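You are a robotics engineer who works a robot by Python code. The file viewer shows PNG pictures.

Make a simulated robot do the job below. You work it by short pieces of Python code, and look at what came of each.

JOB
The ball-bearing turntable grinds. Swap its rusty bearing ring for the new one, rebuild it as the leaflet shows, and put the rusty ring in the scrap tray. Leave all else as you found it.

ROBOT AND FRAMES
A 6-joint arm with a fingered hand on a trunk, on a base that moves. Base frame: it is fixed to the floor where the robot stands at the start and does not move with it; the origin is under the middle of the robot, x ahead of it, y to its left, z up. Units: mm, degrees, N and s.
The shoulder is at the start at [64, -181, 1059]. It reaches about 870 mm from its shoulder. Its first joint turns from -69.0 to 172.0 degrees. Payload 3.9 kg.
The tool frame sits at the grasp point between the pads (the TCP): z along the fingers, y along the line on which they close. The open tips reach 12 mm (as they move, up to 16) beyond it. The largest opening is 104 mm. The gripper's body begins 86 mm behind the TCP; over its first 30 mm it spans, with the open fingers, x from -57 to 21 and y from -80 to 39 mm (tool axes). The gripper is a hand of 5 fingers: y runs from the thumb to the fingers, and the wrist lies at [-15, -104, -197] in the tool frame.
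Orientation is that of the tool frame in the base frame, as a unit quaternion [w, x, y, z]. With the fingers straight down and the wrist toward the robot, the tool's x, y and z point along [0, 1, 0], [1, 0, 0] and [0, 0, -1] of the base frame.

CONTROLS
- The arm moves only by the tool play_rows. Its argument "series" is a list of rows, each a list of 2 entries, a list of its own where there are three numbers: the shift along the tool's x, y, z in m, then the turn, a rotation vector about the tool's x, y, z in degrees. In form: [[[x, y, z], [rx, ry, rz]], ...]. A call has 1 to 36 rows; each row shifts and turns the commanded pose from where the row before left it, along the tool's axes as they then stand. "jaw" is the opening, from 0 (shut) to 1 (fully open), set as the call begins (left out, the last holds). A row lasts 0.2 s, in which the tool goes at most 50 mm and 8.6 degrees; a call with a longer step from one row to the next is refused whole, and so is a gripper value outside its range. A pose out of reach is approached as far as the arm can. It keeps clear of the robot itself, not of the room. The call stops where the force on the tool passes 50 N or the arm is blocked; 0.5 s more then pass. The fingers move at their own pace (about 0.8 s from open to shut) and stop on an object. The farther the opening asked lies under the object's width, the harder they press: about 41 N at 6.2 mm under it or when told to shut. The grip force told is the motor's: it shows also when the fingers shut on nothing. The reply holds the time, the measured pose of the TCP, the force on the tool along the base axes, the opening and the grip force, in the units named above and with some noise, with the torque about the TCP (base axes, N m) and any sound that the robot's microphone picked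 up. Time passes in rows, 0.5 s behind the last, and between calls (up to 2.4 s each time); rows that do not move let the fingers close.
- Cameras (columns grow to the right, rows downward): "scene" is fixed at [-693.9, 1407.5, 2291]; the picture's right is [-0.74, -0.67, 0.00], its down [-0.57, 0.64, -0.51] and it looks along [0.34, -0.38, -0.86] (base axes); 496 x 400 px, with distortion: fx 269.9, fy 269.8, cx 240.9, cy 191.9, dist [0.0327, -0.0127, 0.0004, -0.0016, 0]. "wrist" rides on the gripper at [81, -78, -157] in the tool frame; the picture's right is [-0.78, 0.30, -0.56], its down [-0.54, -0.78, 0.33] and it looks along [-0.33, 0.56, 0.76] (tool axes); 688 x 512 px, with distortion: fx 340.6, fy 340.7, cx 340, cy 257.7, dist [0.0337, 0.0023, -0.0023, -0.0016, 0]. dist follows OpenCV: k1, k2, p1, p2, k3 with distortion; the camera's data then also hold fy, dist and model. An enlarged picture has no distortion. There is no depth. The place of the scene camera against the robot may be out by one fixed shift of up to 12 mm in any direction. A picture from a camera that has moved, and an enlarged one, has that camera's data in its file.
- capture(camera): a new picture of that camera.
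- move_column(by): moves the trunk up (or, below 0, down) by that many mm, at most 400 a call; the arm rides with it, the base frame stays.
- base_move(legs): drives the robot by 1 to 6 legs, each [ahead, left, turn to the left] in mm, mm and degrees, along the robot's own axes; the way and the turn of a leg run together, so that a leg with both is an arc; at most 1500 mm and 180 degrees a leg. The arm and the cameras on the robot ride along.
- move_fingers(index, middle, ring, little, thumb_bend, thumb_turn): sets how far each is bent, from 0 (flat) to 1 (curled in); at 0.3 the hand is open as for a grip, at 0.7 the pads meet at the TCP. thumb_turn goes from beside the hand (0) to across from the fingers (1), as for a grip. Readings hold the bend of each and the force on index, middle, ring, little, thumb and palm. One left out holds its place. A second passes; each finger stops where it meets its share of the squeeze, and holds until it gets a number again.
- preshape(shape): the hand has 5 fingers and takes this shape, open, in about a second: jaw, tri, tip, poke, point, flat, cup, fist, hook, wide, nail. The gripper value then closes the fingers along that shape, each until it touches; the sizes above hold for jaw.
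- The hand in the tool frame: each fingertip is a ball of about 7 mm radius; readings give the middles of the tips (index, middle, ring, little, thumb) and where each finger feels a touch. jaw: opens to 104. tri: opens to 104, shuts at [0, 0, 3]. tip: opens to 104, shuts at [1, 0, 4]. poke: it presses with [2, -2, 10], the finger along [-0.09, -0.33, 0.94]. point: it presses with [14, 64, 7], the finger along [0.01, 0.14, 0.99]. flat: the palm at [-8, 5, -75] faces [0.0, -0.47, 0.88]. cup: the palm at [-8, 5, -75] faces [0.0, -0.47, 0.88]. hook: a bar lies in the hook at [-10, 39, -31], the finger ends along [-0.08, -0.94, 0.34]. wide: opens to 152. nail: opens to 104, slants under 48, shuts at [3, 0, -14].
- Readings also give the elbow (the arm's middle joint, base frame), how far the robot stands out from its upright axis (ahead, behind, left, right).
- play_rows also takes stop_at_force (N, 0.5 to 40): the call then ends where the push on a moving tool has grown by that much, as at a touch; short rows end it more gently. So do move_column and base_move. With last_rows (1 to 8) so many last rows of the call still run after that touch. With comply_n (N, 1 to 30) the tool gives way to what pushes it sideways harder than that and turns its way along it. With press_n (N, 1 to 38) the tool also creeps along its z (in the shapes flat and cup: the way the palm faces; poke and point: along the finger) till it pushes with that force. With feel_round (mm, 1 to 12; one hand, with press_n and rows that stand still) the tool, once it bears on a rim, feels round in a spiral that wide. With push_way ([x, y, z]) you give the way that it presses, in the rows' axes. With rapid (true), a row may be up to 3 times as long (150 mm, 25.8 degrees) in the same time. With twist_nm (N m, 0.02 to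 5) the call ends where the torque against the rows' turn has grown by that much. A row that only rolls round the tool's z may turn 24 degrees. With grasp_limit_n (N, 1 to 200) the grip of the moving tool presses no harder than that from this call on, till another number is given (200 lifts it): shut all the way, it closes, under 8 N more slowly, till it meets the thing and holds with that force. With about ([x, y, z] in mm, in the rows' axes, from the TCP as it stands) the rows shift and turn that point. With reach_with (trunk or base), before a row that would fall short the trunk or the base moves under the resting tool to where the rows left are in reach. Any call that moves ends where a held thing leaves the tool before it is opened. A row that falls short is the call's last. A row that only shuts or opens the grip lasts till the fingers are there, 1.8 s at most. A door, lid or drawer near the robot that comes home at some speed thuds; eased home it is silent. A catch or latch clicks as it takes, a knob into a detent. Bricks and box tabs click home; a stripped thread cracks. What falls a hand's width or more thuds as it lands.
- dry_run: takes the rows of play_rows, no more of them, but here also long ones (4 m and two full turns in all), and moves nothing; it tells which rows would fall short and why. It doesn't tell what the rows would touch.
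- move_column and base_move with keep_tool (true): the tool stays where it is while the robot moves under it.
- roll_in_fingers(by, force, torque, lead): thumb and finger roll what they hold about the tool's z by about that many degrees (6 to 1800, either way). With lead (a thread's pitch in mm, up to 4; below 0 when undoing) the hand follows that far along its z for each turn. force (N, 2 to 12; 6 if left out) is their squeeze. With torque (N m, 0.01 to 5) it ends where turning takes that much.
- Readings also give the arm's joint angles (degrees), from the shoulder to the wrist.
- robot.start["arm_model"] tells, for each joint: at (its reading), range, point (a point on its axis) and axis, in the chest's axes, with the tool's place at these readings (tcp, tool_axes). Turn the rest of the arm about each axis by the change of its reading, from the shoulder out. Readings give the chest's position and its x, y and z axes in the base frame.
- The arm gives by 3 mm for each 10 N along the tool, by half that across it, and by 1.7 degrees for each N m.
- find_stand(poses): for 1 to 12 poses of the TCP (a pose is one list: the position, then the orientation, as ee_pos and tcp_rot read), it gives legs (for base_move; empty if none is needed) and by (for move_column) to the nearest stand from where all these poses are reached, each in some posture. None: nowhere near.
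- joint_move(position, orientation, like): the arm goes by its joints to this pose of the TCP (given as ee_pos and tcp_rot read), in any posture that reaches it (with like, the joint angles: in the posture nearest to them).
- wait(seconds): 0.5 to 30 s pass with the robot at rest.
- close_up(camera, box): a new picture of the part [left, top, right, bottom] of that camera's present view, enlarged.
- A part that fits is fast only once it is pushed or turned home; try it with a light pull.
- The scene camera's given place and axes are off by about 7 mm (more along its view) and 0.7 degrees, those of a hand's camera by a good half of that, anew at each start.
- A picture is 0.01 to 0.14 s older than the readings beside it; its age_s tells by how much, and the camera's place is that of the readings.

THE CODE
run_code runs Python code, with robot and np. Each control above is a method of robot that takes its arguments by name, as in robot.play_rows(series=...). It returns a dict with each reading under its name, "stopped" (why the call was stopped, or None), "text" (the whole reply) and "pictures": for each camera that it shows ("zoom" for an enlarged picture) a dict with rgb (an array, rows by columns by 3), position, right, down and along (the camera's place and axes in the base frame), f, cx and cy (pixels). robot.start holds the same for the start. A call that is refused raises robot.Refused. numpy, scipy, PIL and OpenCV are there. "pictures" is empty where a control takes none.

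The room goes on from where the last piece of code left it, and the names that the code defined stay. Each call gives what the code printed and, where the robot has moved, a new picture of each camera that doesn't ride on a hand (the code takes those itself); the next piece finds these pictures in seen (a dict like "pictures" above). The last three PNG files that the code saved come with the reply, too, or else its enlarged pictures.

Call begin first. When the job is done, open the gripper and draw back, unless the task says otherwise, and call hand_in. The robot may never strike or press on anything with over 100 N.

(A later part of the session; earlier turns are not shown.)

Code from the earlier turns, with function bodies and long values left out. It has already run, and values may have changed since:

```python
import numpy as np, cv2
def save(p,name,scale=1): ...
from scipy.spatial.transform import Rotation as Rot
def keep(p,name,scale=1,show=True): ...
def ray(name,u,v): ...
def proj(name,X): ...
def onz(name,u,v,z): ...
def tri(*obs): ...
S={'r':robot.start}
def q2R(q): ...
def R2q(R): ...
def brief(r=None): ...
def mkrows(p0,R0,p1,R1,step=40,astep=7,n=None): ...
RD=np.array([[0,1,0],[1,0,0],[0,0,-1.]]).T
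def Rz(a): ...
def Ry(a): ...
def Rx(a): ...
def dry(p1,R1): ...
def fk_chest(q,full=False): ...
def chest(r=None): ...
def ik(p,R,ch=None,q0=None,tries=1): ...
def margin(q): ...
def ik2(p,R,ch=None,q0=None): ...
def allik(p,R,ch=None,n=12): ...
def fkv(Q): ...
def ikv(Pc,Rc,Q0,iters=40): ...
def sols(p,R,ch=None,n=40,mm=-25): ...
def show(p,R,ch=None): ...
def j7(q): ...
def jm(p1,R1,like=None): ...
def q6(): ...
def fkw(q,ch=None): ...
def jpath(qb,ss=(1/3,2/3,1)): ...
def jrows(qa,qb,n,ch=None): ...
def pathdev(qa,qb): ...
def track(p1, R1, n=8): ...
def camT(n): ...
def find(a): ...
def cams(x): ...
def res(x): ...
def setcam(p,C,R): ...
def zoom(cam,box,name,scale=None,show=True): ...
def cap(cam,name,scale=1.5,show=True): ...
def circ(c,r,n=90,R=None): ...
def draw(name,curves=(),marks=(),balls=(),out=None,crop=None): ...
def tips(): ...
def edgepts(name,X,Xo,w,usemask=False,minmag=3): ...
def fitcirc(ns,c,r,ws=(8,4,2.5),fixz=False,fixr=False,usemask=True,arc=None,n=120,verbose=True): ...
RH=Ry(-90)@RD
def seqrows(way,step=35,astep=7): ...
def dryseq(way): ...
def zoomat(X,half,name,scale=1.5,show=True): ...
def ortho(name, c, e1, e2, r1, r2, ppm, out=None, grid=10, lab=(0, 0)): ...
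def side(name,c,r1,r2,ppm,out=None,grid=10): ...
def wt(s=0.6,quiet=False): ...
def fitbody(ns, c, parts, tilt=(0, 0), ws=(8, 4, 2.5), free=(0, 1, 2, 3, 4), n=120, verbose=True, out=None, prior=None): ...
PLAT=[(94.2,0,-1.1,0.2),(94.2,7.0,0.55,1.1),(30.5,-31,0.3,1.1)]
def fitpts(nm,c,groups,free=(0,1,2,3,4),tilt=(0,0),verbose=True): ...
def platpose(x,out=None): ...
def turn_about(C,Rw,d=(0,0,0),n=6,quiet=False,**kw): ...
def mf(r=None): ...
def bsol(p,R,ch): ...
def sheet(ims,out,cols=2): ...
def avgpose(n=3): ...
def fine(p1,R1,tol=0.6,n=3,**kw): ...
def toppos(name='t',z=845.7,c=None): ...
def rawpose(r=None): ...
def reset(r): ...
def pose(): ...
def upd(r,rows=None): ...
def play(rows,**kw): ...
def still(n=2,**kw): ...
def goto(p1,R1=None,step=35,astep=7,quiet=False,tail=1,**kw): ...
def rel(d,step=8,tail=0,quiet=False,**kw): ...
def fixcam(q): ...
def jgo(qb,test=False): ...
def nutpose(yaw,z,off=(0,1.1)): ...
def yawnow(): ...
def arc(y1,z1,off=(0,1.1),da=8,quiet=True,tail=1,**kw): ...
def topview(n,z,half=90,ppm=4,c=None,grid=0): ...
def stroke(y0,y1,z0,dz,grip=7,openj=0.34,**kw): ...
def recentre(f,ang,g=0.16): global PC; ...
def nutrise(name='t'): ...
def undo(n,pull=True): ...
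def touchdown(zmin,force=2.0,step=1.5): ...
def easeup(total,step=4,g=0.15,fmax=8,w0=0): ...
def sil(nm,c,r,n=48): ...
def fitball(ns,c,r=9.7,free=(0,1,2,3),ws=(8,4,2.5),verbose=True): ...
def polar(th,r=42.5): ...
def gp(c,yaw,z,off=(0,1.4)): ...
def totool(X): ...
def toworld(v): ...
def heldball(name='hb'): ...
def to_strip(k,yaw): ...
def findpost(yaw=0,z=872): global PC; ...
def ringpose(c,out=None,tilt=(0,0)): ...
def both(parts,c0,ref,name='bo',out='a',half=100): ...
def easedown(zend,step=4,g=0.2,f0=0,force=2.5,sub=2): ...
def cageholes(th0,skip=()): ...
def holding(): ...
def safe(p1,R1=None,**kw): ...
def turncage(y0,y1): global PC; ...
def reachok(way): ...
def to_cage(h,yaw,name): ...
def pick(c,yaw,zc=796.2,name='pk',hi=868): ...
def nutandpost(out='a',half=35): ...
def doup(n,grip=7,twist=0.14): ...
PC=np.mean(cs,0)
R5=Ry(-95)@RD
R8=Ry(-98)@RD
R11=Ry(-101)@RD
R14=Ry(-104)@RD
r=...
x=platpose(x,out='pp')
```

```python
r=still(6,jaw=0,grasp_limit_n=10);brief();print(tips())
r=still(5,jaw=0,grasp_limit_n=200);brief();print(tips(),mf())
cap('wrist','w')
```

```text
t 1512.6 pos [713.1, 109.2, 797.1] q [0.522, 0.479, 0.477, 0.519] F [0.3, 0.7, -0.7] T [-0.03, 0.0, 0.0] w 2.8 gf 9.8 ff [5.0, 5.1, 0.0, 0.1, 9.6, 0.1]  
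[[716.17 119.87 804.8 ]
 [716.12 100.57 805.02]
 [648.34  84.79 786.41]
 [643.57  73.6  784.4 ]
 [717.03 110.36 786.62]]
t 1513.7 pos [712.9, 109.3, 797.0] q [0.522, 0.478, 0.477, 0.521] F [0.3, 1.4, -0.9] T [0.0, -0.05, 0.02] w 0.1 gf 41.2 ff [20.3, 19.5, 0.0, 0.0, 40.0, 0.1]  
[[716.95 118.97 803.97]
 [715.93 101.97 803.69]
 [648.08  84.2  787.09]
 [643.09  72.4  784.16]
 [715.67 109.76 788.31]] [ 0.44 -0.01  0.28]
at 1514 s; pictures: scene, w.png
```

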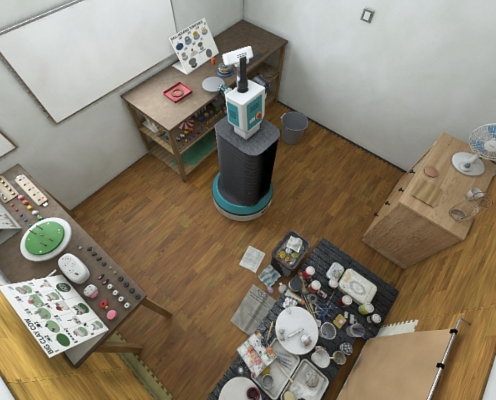

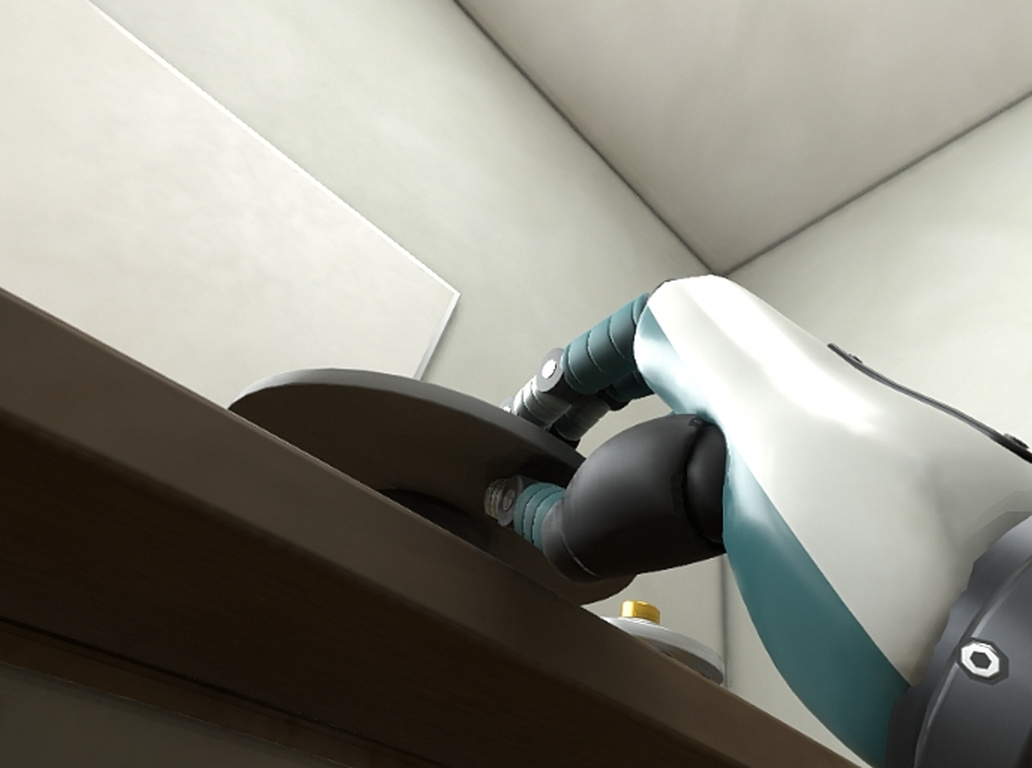

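```python
for z,R in ((801,R8),(807,R11),(815,R14),(830,R14)):
    r=safe([713,109.5,z],R,step=3,astep=1.5,tail=2)
    if r['stopped']: break
print(mf())
cap('wrist','w')
x=platpose(np.array([780,110,823,0,3]),out='pp')
```

```text
t 1514.8 pos [714.3, 111.3, 799.1] q [0.532, 0.465, 0.466, 0.534] F [0.4, -0.1, -2.9] T [0.01, 0.1, -0.01] w 0.1 gf 40.8 ff [20.1, 19.9, 0.0, 0.0, 41.8, 0.0]  
t 1516.3 pos [713.6, 108.3, 804.5] q [0.545, 0.45, 0.45, 0.546] F [0.8, 0.4, -3.0] T [0.01, 0.14, -0.02] w 0.1 gf 41.1 ff [21.1, 20.3, 0.0, 0.0, 44.1, 0.0]  
t 1518.7 pos [712.1, 109.5, 815.1] q [0.557, 0.434, 0.435, 0.559] F [0.4, -0.6, -2.5] T [-0.03, 0.22, 0.03] w 0.1 gf 40.6 ff [21.4, 20.5, 0.1, 0.0, 44.8, 0.0]  
t 1520.2 pos [711.9, 109.3, 831.2] q [0.558, 0.434, 0.435, 0.558] F [0.4, -0.2, -2.9] T [-0.02, 0.2, 0.02] w 0.1 gf 41.2 ff [20.9, 21.2, 0.0, 0.1, 44.8, 0.0]  
[-0.01 -0.03 -2.66]
[777.34 109.57 822.54  -0.22   1.97] n 88 med 0.54
at 1520 s; pictures: scene, w.png, pp.png
```

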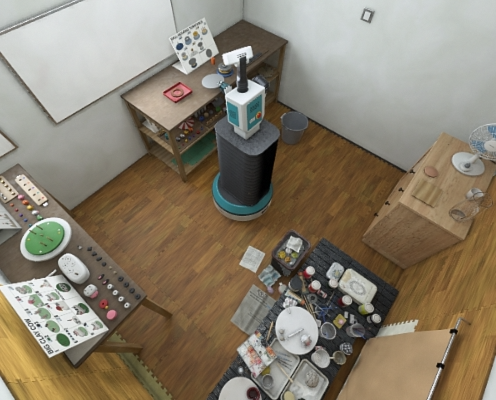

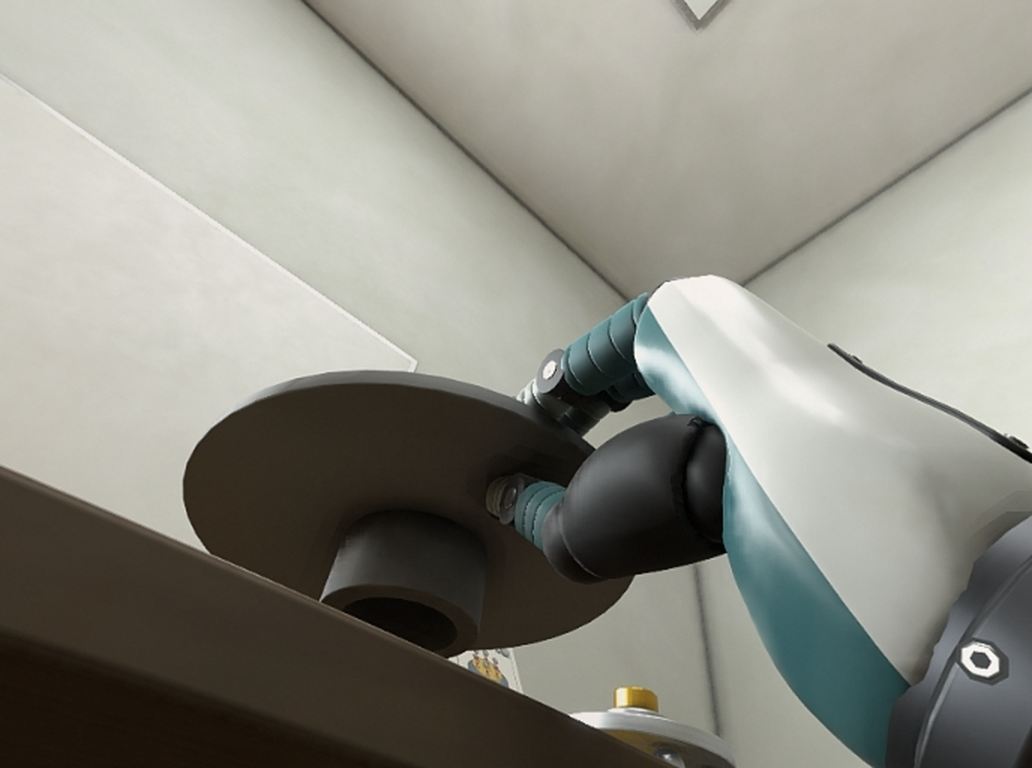

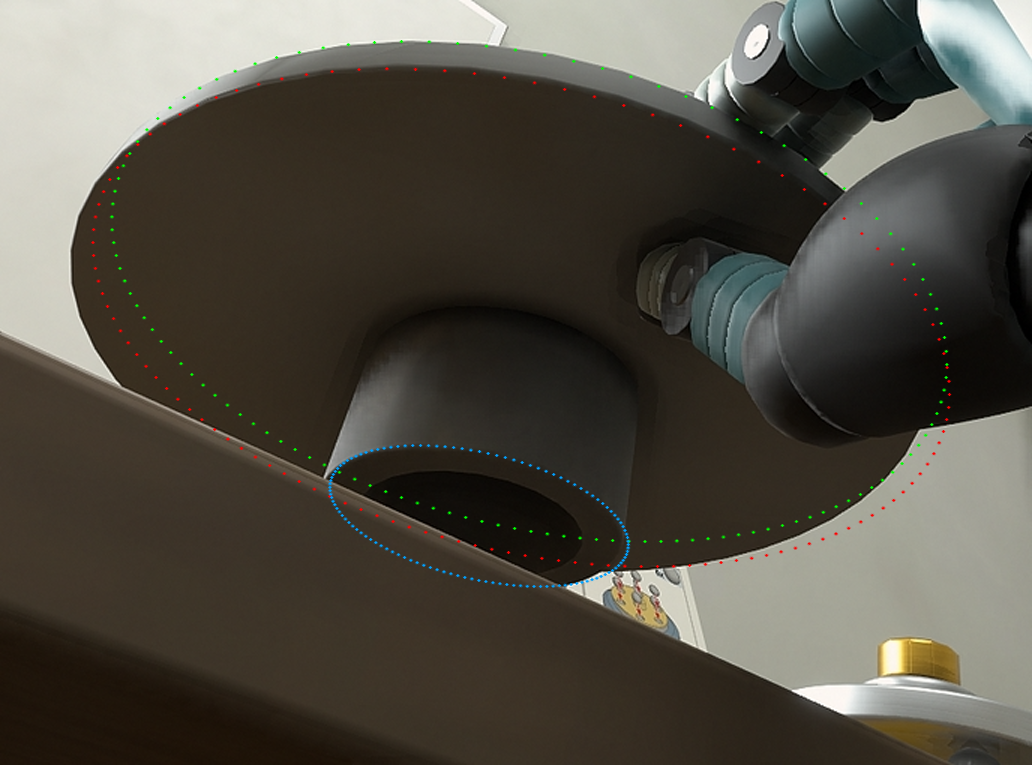

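```python
r=safe([713,109.5,905],R14,step=6,tail=2)
x0=np.array([779,113,896,-3,3.])
zoomat(x0[:3],115,'pz',show=False)
PL2=PLAT+[(22.5,-31,-1.1,1.1),(30.5,-31,-1.1,0.3)]
x=fitbody(['pz'],x0[:3],PLAT,tilt=x0[3:],ws=(16,10,5,2.5))
x=fitbody(['pz'],x[:3],PL2,tilt=x[3:],ws=(5,2.5),out='pp')
```

```text
t 1523.5 pos [711.5, 109.4, 905.8] q [0.558, 0.435, 0.435, 0.557] F [0.1, 0.0, -2.9] T [-0.02, 0.2, -0.04] w 0.1 gf 40.9 ff [21.2, 20.8, 0.0, 0.0, 44.9, 0.0]  
[780.41 111.66 896.87  -0.35   5.35] n 111 med 0.21
[779.13 112.14 895.83  -0.49   4.91] n 280 med 0.43
at 1523 s; pictures: scene, pp.png
```

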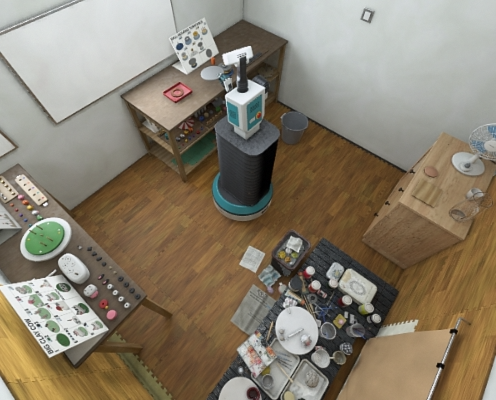

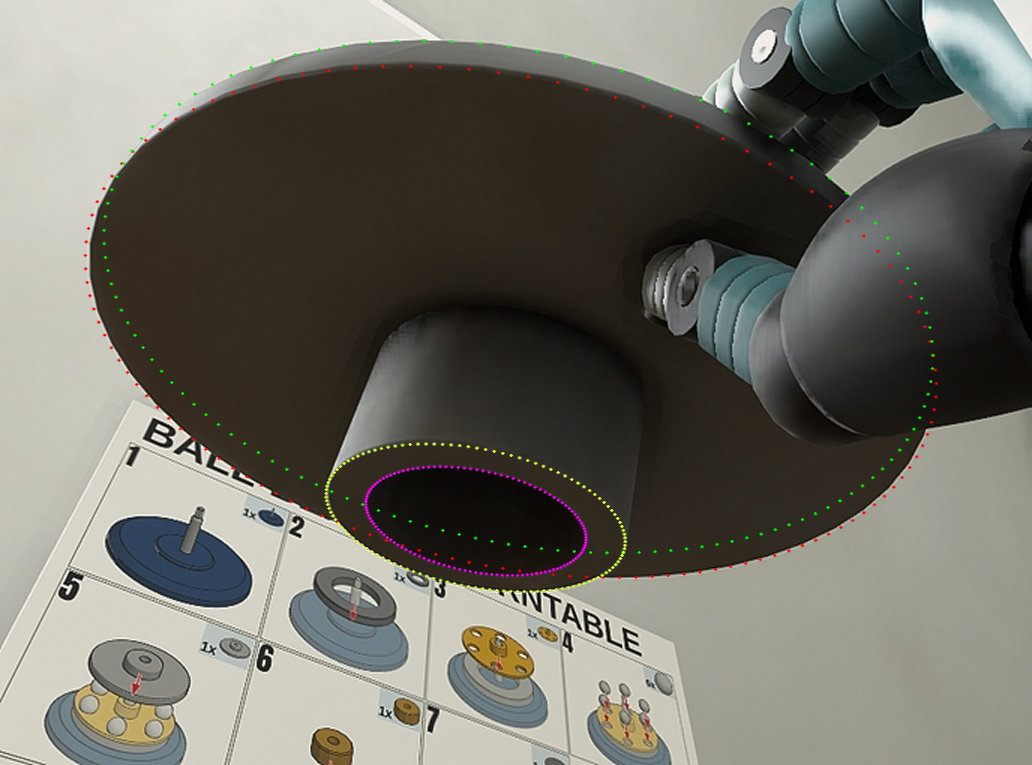

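```python
print(S['r']['stands out'],S['r']['robot x, y, heading'],q6(),S['r']['elbow'])
R17=Ry(-107)@RD
for bx in (154,175,195,215):
    X=790-(bx-154)
    way=[([X,110,905],R17),([X,110,870],R17),([X,110,850],R17),([X,110,850],R5),([X-70,110,850],R5)]
    t=robot.dry_run(series=seqrows(way,80,14))['text'];print(bx,t[:300])
```

```text
[572.0, 306.0, 287.0, 371.0] [154.1, 418.5, 0.1] [11.8 10.  71.8  7.8 62.5  3.4] [258.8, 177.0, 846.6]
154 would fall short: row 2, 3 (row 2: the arm is stretched; short by 7.0 mm and 0.0 degrees; another posture of the arm reaches the last pose; with reach_with the robot looks for a place from which the rows are in reach)
fingertips at the last pose, as now bent (base frame): [[724.0, 119.0, 858.0], [72
175 would fall short: row 3 (row 3: the arm is stretched; short by 7.0 mm and 0.0 degrees; another posture of the arm reaches the last pose; with reach_with the robot looks for a place from which the rows are in reach)
fingertips at the last pose, as now bent (base frame): [[703.0, 119.0, 858.0], [704.0
195 every row is in reach
fingertips at the last pose, as now bent (base frame): [[683.0, 119.0, 858.0], [684.0, 101.0, 858.0], [615.0, 84.0, 840.0], [609.0, 73.0, 838.0], [682.0, 110.0, 842.0]]
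215 every row is in reach
fingertips at the last pose, as now bent (base frame): [[663.0, 119.0, 858.0], [664.0, 101.0, 858.0], [595.0, 84.0, 840.0], [589.0, 73.0, 838.0], [662.0, 110.0, 842.0]]
at 1523 s; pictures: scene
```

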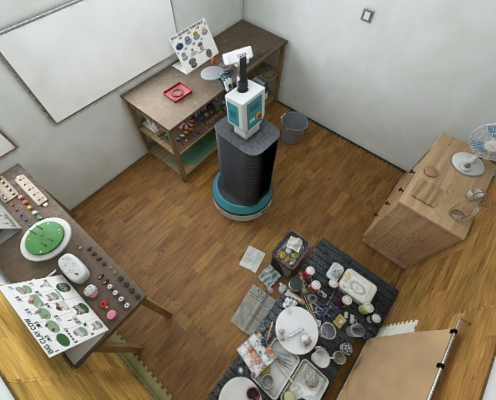

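```python
r=robot.base_move(legs=[[0,-220,0]]);upd(r);brief();print(r['robot x, y, heading'])
r=robot.base_move(legs=[[54,0,0]]);upd(r);brief();print(r['robot x, y, heading'])
still(2);print(pose(),mf())
cap('wrist','w')
```

```text
t 1525.5 pos [713.6, -107.0, 907.3] q [0.557, 0.433, 0.437, 0.558] F [0.2, 0.7, -2.2] T [-0.01, 0.18, 0.02] w 0.1 gf 40.4 ff [20.9, 22.0, 0.1, 0.0, 46.0, 0.0]  
[155.2, 199.4, 0.2]
t 1527.2 pos [767.8, -109.2, 907.1] q [0.557, 0.434, 0.435, 0.558] F [0.6, 0.2, -3.0] T [-0.04, 0.18, 0.0] w 0.1 gf 41.3 ff [20.9, 21.9, 0.0, 0.0, 45.8, 0.1]  
[214.7, 198.0, 0.1]
(array([ 767.95, -109.3 ,  906.95]), array([[-0.  , -0.24,  0.97],
       [ 1.  ,  0.  ,  0.  ],
       [-0.  ,  0.97,  0.24]])) [ 0.22  0.49 -2.48]
at 1528 s; pictures: scene, w.png
```

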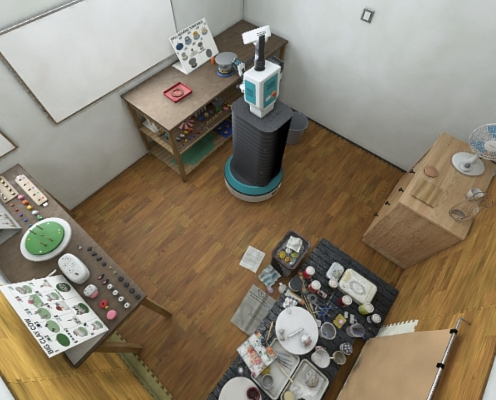

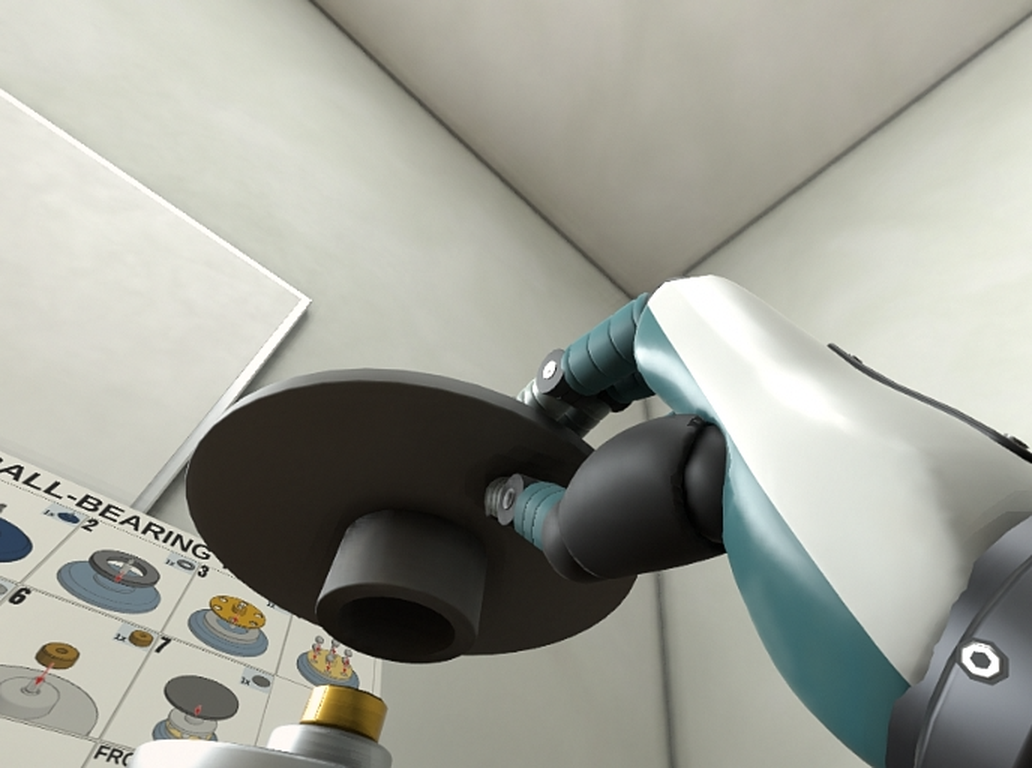

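```python
print(PC)
r=safe([789,-110,896],R14,step=4,tail=3,stop_at_force=3)
p,R=pose()
def platfit(x0,out=None):
    zoomat(x0[:3]+[0,0,-20],125,'pz',show=False)
    x=fitbody(['pz'],x0[:3],PLAT,tilt=x0[3:],ws=(10,5,2.5))
    n=Rot.from_rotvec(np.radians([x[3],x[4],0])).as_matrix()[:,2]
    print('mouth',x[:3]-31*n)
    return x
x=platfit(np.r_[p+[68.5,2.3,-9.2],-0.4,5.2])
def overlay(x,name='ov',half=62):
    Rp=Rot.from_rotvec(np.radians([x[3],x[4],0])).as_matrix();m=x[:3]-31*Rp[:,2]
    zoomat(np.array([PC[0],PC[1],835.]),half,'oz',show=False)
    C=lambda z,r: circ(np.array([PC[0],PC[1],z]),r,90,np.eye(3))
    draw('oz',[C(829.2,21.7),C(817,21.7),C(844,14.3),C(815.7,57.5),circ(m,22.5,90,Rp),circ(m,30.5,90,Rp)],out=name)
overlay(x)
```

```text
[ 855.47 -107.68]
t 1529.7 pos [788.7, -108.7, 893.2] q [0.556, 0.436, 0.436, 0.557] F [0.3, 0.1, -3.2] T [-0.02, 0.21, 0.01] w 0.1 gf 41.0 ff [20.9, 22.3, 0.0, 0.1, 46.2, 0.0]  
[ 856.56 -107.62  886.09   -0.22    5.08] n 131 med 0.32
mouth [ 853.82 -107.74  855.21]
at 1530 s; pictures: scene, ov.png
```

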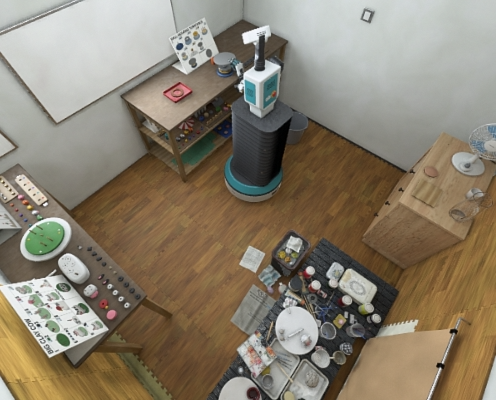

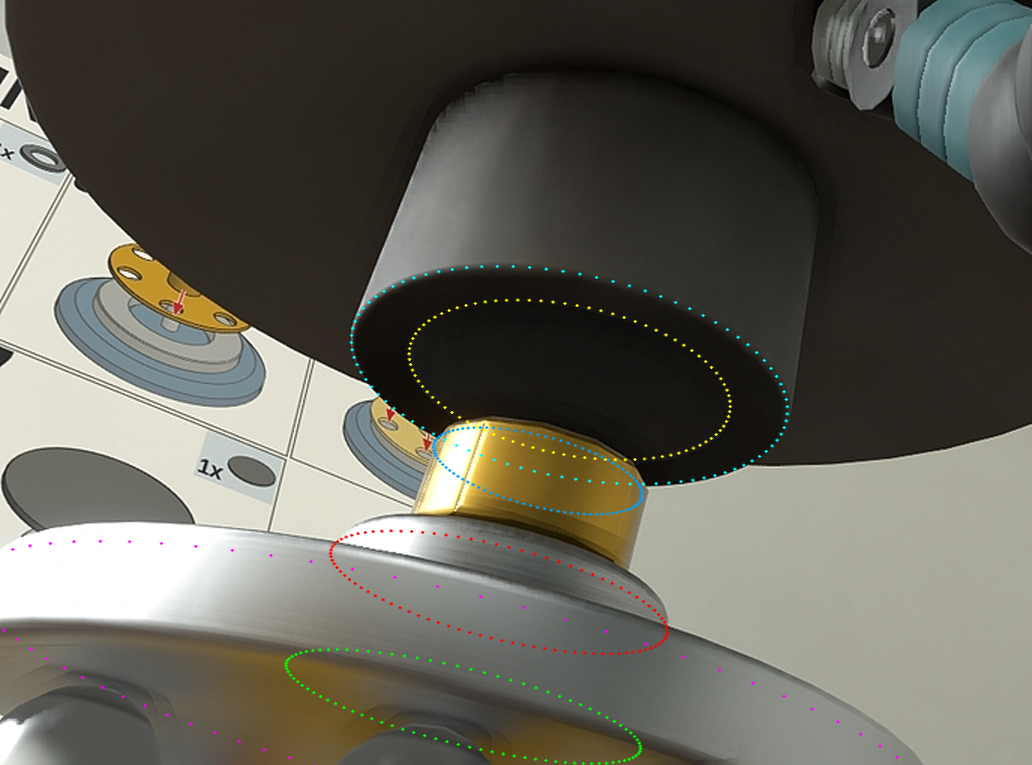

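```python
def racefit():
    zoomat(np.array([PC[0],PC[1],820.]),75,'rz',show=False)
    return fitbody(['rz'],[PC[0],PC[1],806.8],[(57.5,0,0.2,1.1),(57.5,10.3,0.55,1.1),(14.3,37.2,0.5,1.1)],ws=(6,3,2),free=(0,1,2),out='rf')
xr=racefit()
r=safe([790,-108.7,878],R14,step=3,tail=3,stop_at_force=2.5)
p,R=pose();print(mf())
x=platfit(np.r_[p+[68,1.5,-8],-0.3,5.1]);overlay(x)
xr=racefit()
```

```text
[ 849.85 -105.8   805.63    0.      0.  ] n 73 med 0.33
t 1531.7 pos [790.0, -107.7, 877.3] q [0.557, 0.437, 0.436, 0.557] F [0.2, -0.3, -3.2] T [0.02, 0.13, -0.02] w 0.1 gf 40.5 ff [21.3, 22.3, 0.0, 0.1, 46.3, 0.1]  
[ 0.2   0.34 -3.17]
[ 857.57 -106.74  868.91   -0.11    5.02] n 132 med 0.39
mouth [ 854.86 -106.79  838.03]
[ 856.59 -107.88  806.57    0.      0.  ] n 64 med 0.54
at 1532 s; pictures: scene, ov.png, rf.png
```

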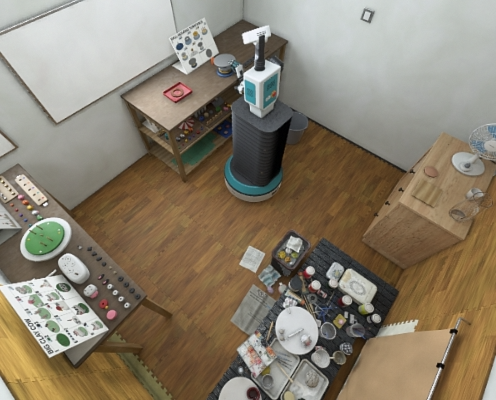

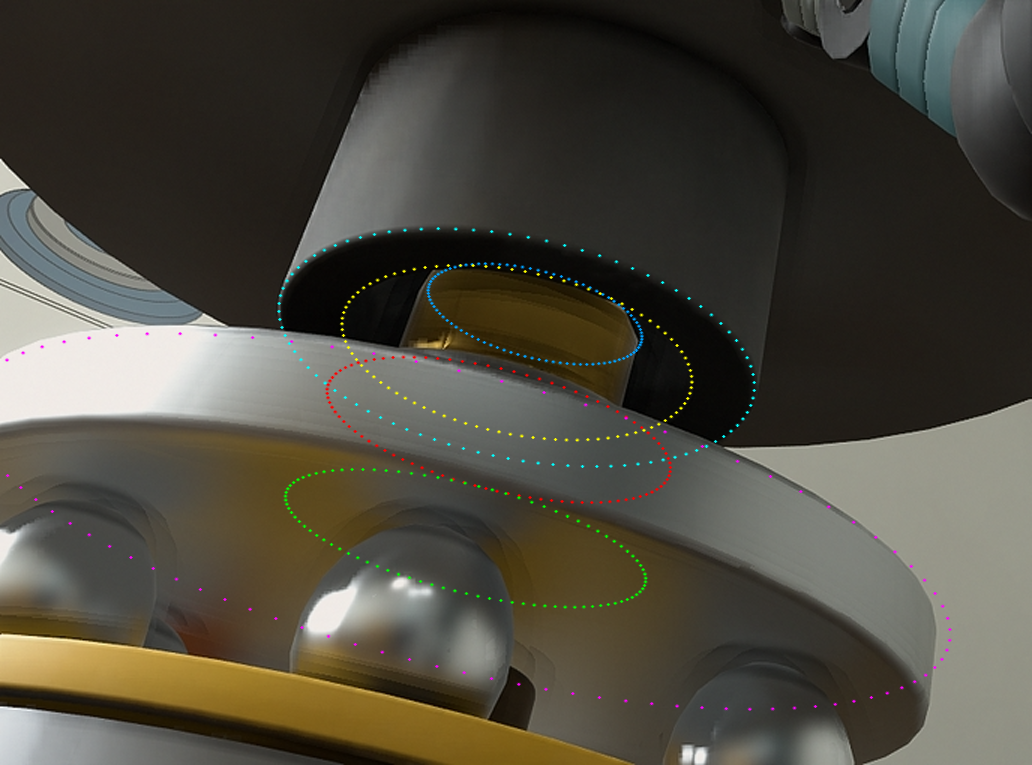

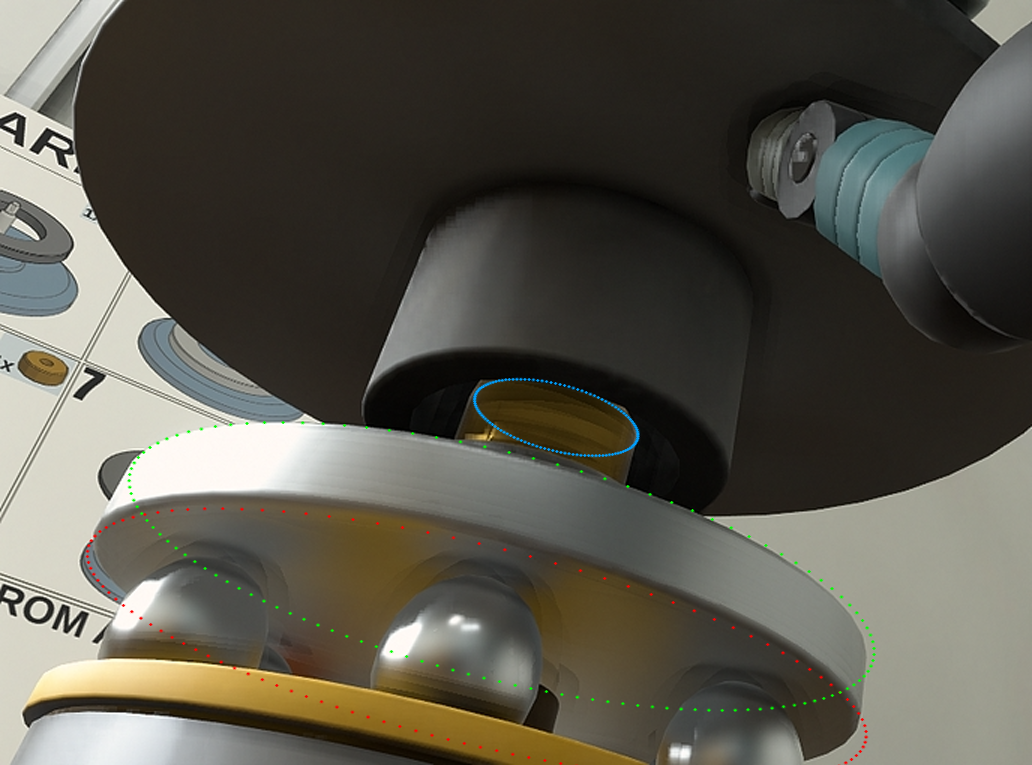

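```python
rel([0.6,-0.3,0],tail=2)
ok=easedown(862,step=2.5,g=0.25,f0=-2.7,force=2.0,sub=1.25)
print(ok)
p,R=pose()
x=platfit(np.r_[p+[68,1.,-8],-0.3,5.0]);overlay(x)
```

```text
t 1532.4 pos [790.2, -108.8, 878.1] q [0.556, 0.437, 0.437, 0.557] F [-1.0, 0.1, -2.8] T [0.03, 0.17, -0.01] w 0.1 gf 41.0 ff [21.3, 22.2, 0.0, 0.0, 46.4, 0.0]  
[ 790.33 -108.78  875.21] [ 0.1   0.04 -3.24] [-0.02, 0.21, -0.01] 
[ 790.29 -109.    872.51] [ 0.14 -0.01 -2.15] [-0.02, 0.14, 0.0] 
[ 790.43 -109.05  869.87] [ 1.37 -0.19 -3.51] [0.0, 0.18, 0.0] 
[ 790.8  -109.22  867.29] [ 0.23  0.12 -2.77] [-0.01, 0.18, 0.05] 
[ 790.89 -109.14  864.63] [ 0.35 -0.05 -3.27] [-0.03, 0.16, -0.01] 
[ 790.89 -109.1   862.27] [ 0.39 -0.25 -2.66] [-0.01, 0.19, -0.03] 
True
[ 859.25 -109.06  854.98    0.63    3.9 ] n 82 med 0.29
mouth [ 857.14 -108.71  824.06]
at 1542 s; pictures: scene, ov.png
```

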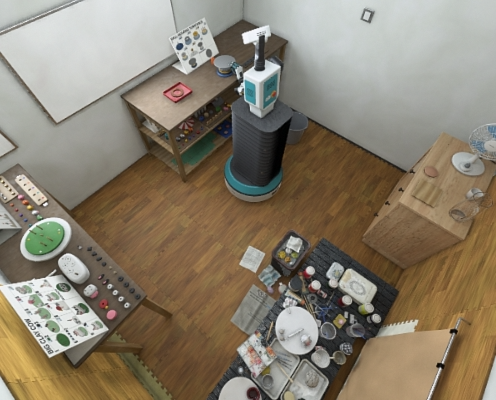

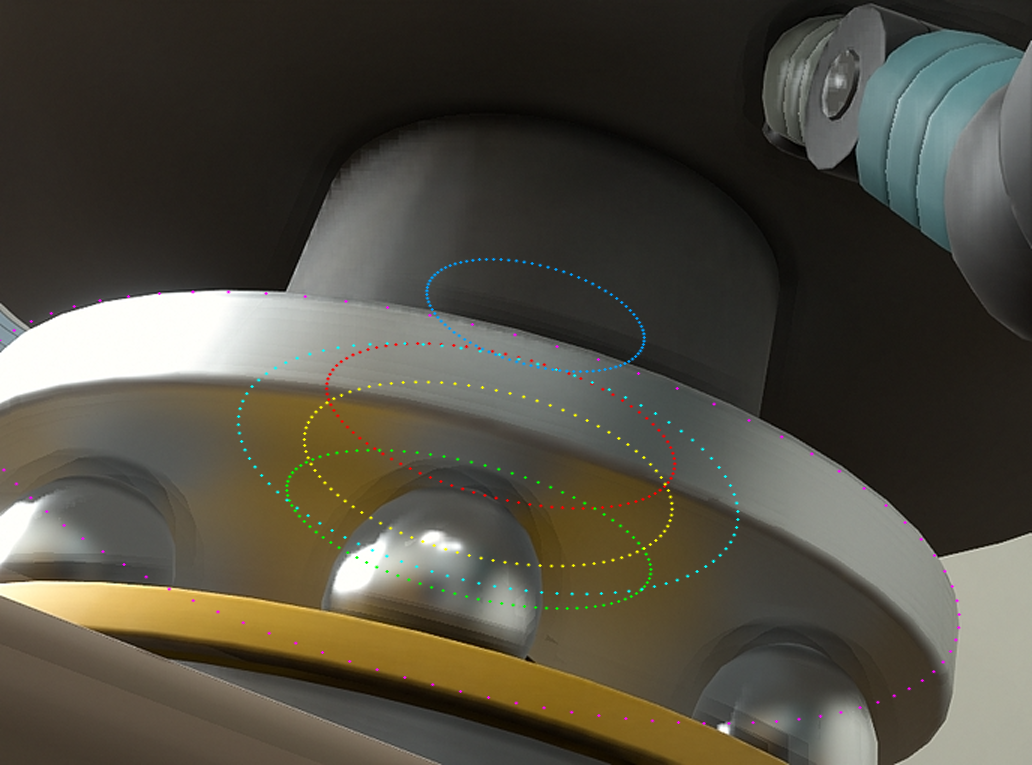

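```python
ok=easedown(852,step=1.5,g=0.25,f0=-2.7,force=2.5,sub=0.75)
print(ok);brief()
p,R=pose()
x=platfit(np.r_[856.5,-108,849.5,0,2.0]);cap('wrist','w')
```

```text
[ 790.85 -109.15  860.76] [ 0.76  0.18 -2.99] [0.01, 0.17, 0.02] 
[ 791.09 -109.1   859.26] [ 0.9  -0.12 -2.63] [0.03, 0.17, 0.0] 
[ 791.33 -109.26  857.78] [-0.33 -0.21 -2.42] [-0.03, 0.13, -0.02] 
[ 791.07 -109.34  856.24] [ 0.14  0.03 -2.68] [0.03, 0.14, -0.03] 
[ 791.16 -109.24  854.52] [-0.12 -0.15 -2.19] [0.0, 0.14, 0.0] 
[ 791.07 -109.26  852.98] [-0.24  0.12 -1.57] [0.03, 0.12, -0.01] 
[ 791.07 -109.26  852.  ] [-0.43 -0.16 -0.31] [0.02, 0.1, 0.02] 
True
t 1552.8 pos [790.5, -109.5, 852.6] q [0.556, 0.435, 0.436, 0.558] F [-1.1, 0.4, 0.0] T [0.02, 0.1, 0.02] w 0.1 gf 40.8 ff [23.3, 21.5, 0.0, 0.0, 44.7, 0.0]  
[ 859.12 -109.48  850.11    0.77    0.92] n 50 med 0.29
mouth [ 858.62 -109.06  819.12]
at 1553 s; pictures: scene, w.png
```

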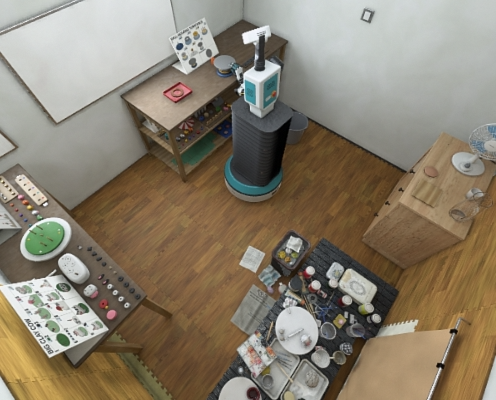

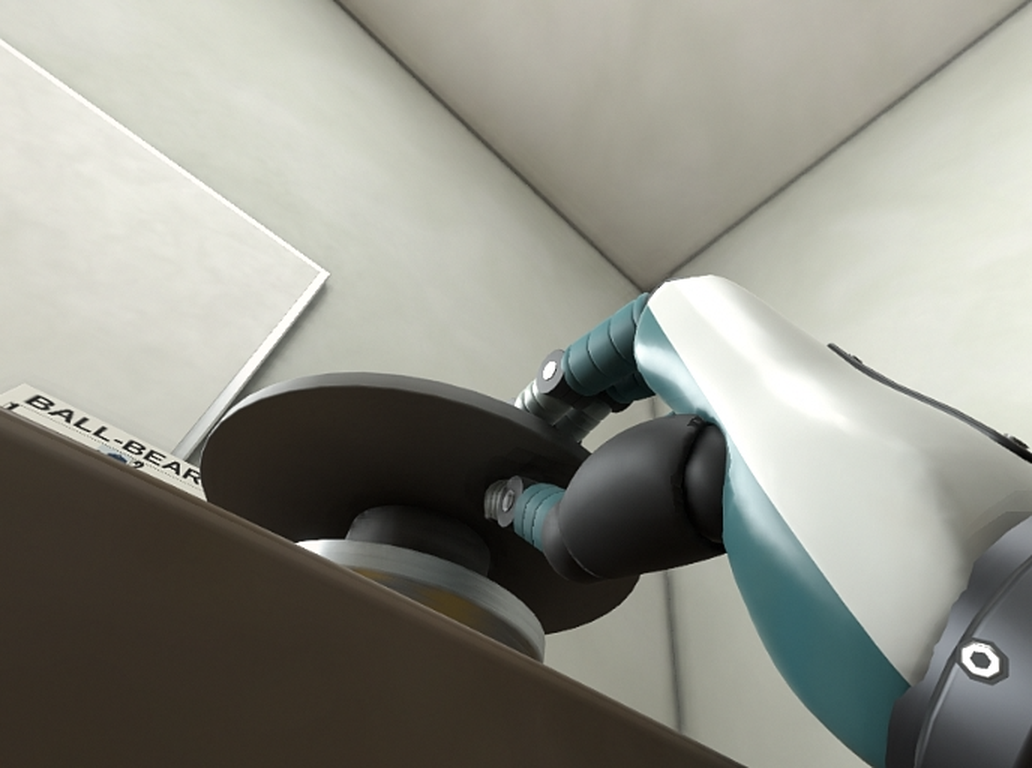

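```python
for R in (R11,R8,R5):
    p,_=pose();f=mf()
    r=safe([p[0]+np.clip(f[0]*0.25,-.5,.5),p[1],852.3],R,astep=1,tail=3,stop_at_force=4);print(mf())
    if r['stopped']: break
if not r['stopped']:
    r=still(3,jaw=0,grasp_limit_n=8);brief();print(tips())
    r=still(5,jaw=0.22);brief();print(tips(),mf())
cap('wrist','w')
```

```text
t 1554.2 pos [790.1, -109.8, 852.4] q [0.546, 0.449, 0.449, 0.546] F [-0.3, 0.0, 1.4] T [0.02, 0.05, 0.03] w 0.1 gf 40.7 ff [23.0, 21.5, 0.1, 0.1, 43.3, 0.0]  
[-0.19  0.03  1.11]
t 1555.8 pos [790.3, -109.3, 853.0] q [0.534, 0.461, 0.465, 0.535] F [-0.8, 0.2, 1.8] T [-0.01, 0.02, -0.01] w 0.1 gf 40.7 ff [23.1, 20.8, 0.1, 0.1, 42.1, 0.1]  
[ 0.15 -0.05  1.97]
t 1557.4 pos [790.9, -110.1, 854.5] q [0.523, 0.479, 0.475, 0.522] F [-0.5, -1.0, 2.5] T [-0.03, -0.02, 0.03] w 0.1 gf 41.2 ff [23.1, 20.8, 0.0, 0.0, 40.8, 0.1]  
[-0.03 -0.14  3.11]
t 1558.5 pos [789.3, -108.6, 854.0] q [0.521, 0.478, 0.476, 0.523] F [-1.1, -0.3, 3.2] T [0.01, 0.01, -0.03] w 0.2 gf 9.2 ff [6.3, 6.7, 0.0, 0.1, 9.9, 0.0]  
[[ 793.81  -99.36  859.14]
 [ 794.54 -118.66  858.57]
 [ 725.88 -134.26  842.48]
 [ 719.95 -146.15  841.23]
 [ 795.72 -108.83  842.02]]
t 1560.9 pos [789.7, -108.8, 854.1] q [0.521, 0.478, 0.476, 0.522] F [0.2, 0.2, 0.5] T [-0.01, 0.0, -0.02] w 23.5 gf 0.1 ff [0.0, 0.0, 0.0, 0.0, 0.1, 0.1]  
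[[ 792.86 -100.51  871.98]
 [ 793.34 -116.81  870.88]
 [ 735.92 -134.7   842.43]
 [ 729.52 -145.58  837.52]
 [ 796.54 -108.43  834.04]] [ 0.07 -0.1   0.68]
at 1561 s; pictures: scene, w.png
```

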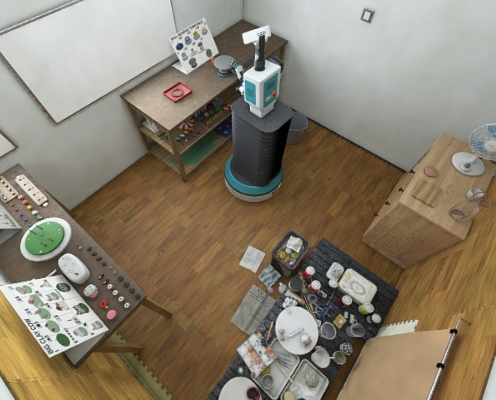

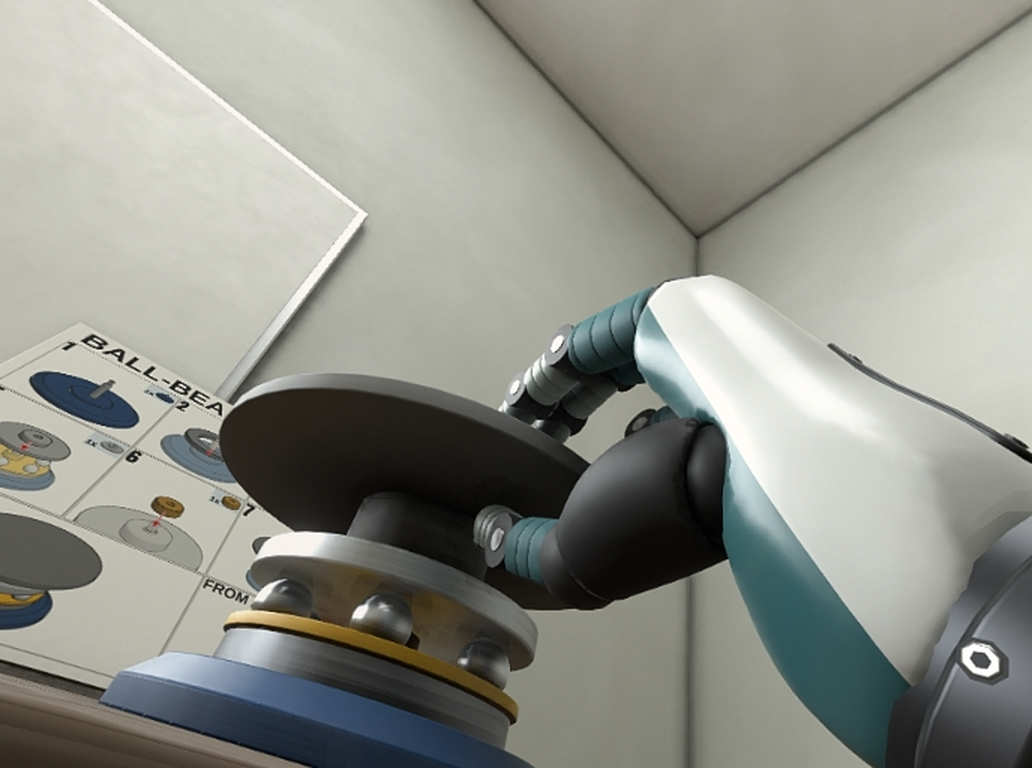

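```python
r=safe([720,-108.8,854],R5,step=5,tail=2,stop_at_force=3)
r=safe([715,-108.8,875],RH,step=5,astep=2,tail=3,stop_at_force=3)
cap('wrist','w')
zoomat(np.array([PC[0],PC[1],825.]),115,'pz',show=False)
x=fitbody(['pz'],[PC[0],PC[1],848.3],PLAT[:2],tilt=(0,0),ws=(8,4,2.5),out='pp')
x=fitbody(['pz'],[PC[0],PC[1],848.3],PLAT[:2],tilt=(0,0),ws=(6,4,2.5),free=(2,3,4))
```

```text
t 1564.7 pos [719.9, -108.3, 855.1] q [0.522, 0.479, 0.478, 0.518] F [0.0, -0.7, -0.2] T [-0.01, -0.02, 0.0] w 23.5 gf 0.0 ff [0.1, 0.0, 0.0, 0.1, 0.0, 0.0]  
t 1567.0 pos [715.5, -108.8, 873.9] q [0.5, 0.501, 0.501, 0.499] F [0.0, 0.2, 0.1] T [-0.05, 0.01, -0.04] w 23.5 gf 0.1 ff [0.1, 0.0, 0.1, 0.0, 0.0, 0.1]  
[ 859.15 -108.85  848.9     0.1     0.13] n 88 med 0.17
[ 855.47 -107.68  848.21    0.06   -0.14] n 74 med 0.46
at 1567 s; pictures: scene, w.png, pp.png
```

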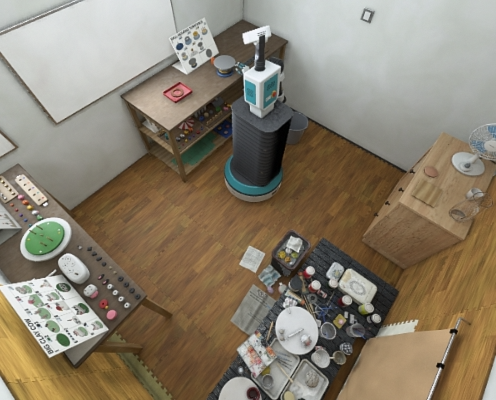

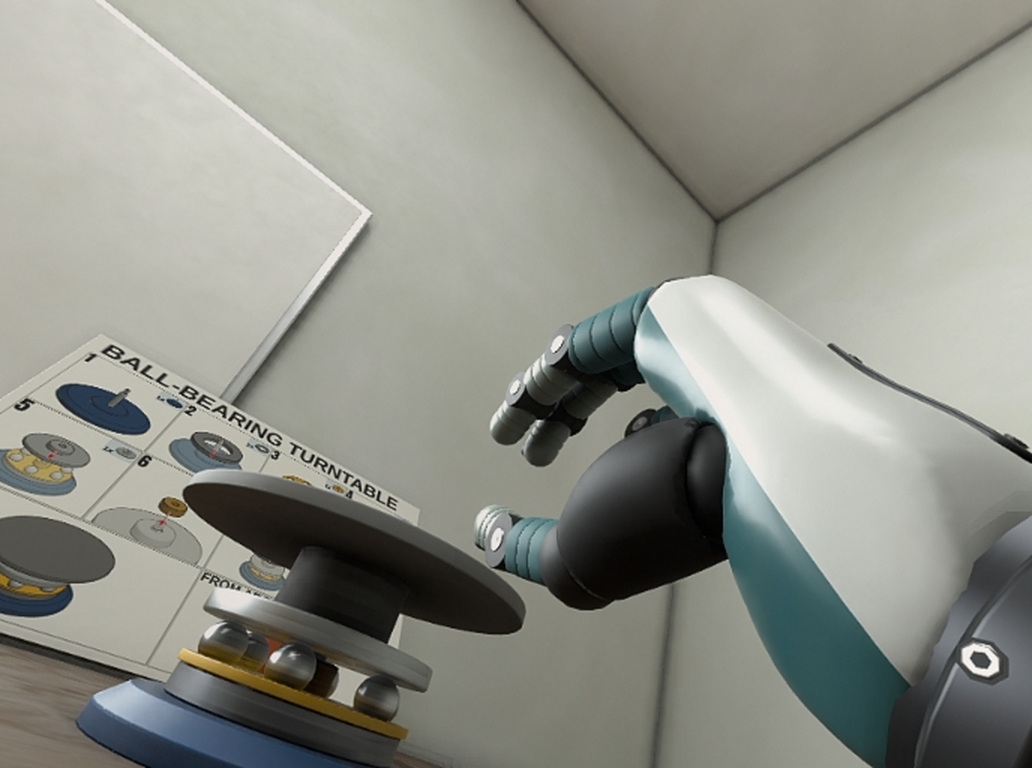

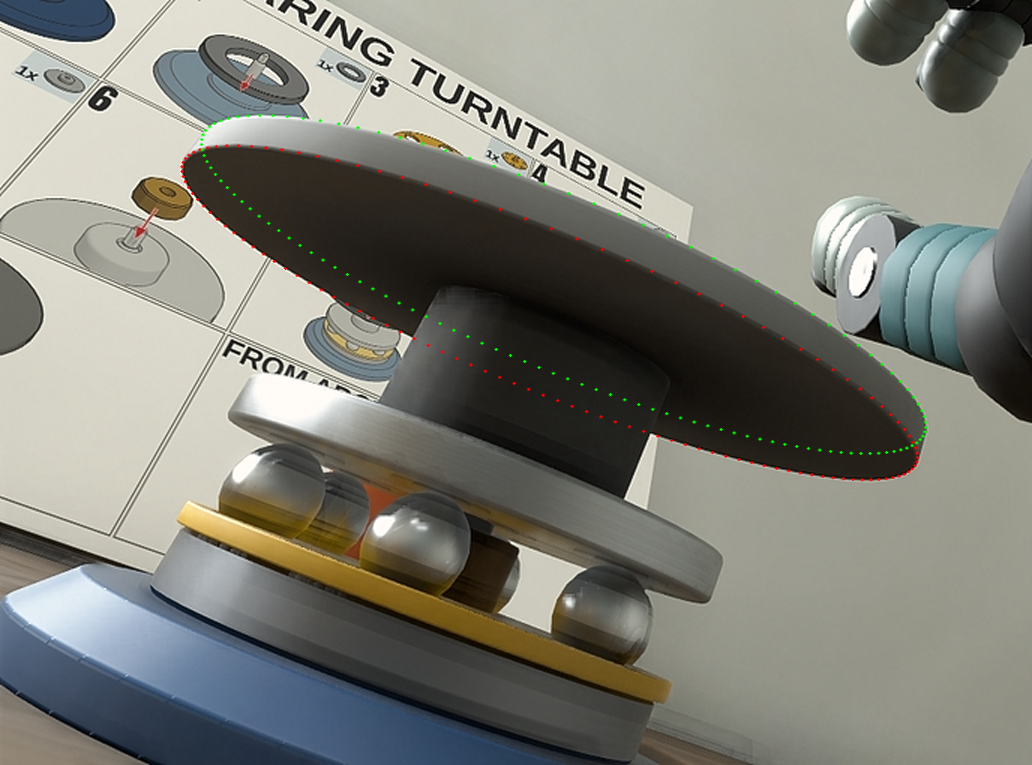

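```python
r=safe([705,-108.8,910],RH,step=10,tail=3)
zoomat(np.array([PC[0],PC[1],810.]),110,'f1')
r=safe([690,-200,895],Rz(20)@RH,step=15,astep=4,tail=3)
zoomat(np.array([PC[0],PC[1],810.]),110,'f2')
```

```text
t 1568.5 pos [704.8, -108.7, 910.0] q [0.5, 0.501, 0.5, 0.499] F [0.1, 0.0, 0.5] T [0.01, 0.0, 0.01] w 23.5 gf 0.0 ff [0.0, 0.0, 0.1, 0.1, 0.1, 0.1]  
t 1570.6 pos [689.6, -199.9, 895.3] q [0.404, 0.407, 0.581, 0.578] F [-0.2, 0.6, 0.0] T [0.0, -0.01, -0.02] w 23.5 gf 0.0 ff [0.0, 0.0, 0.1, 0.0, 0.1, 0.1]
at 1571 s; pictures: scene, f1.png, f2.png
```

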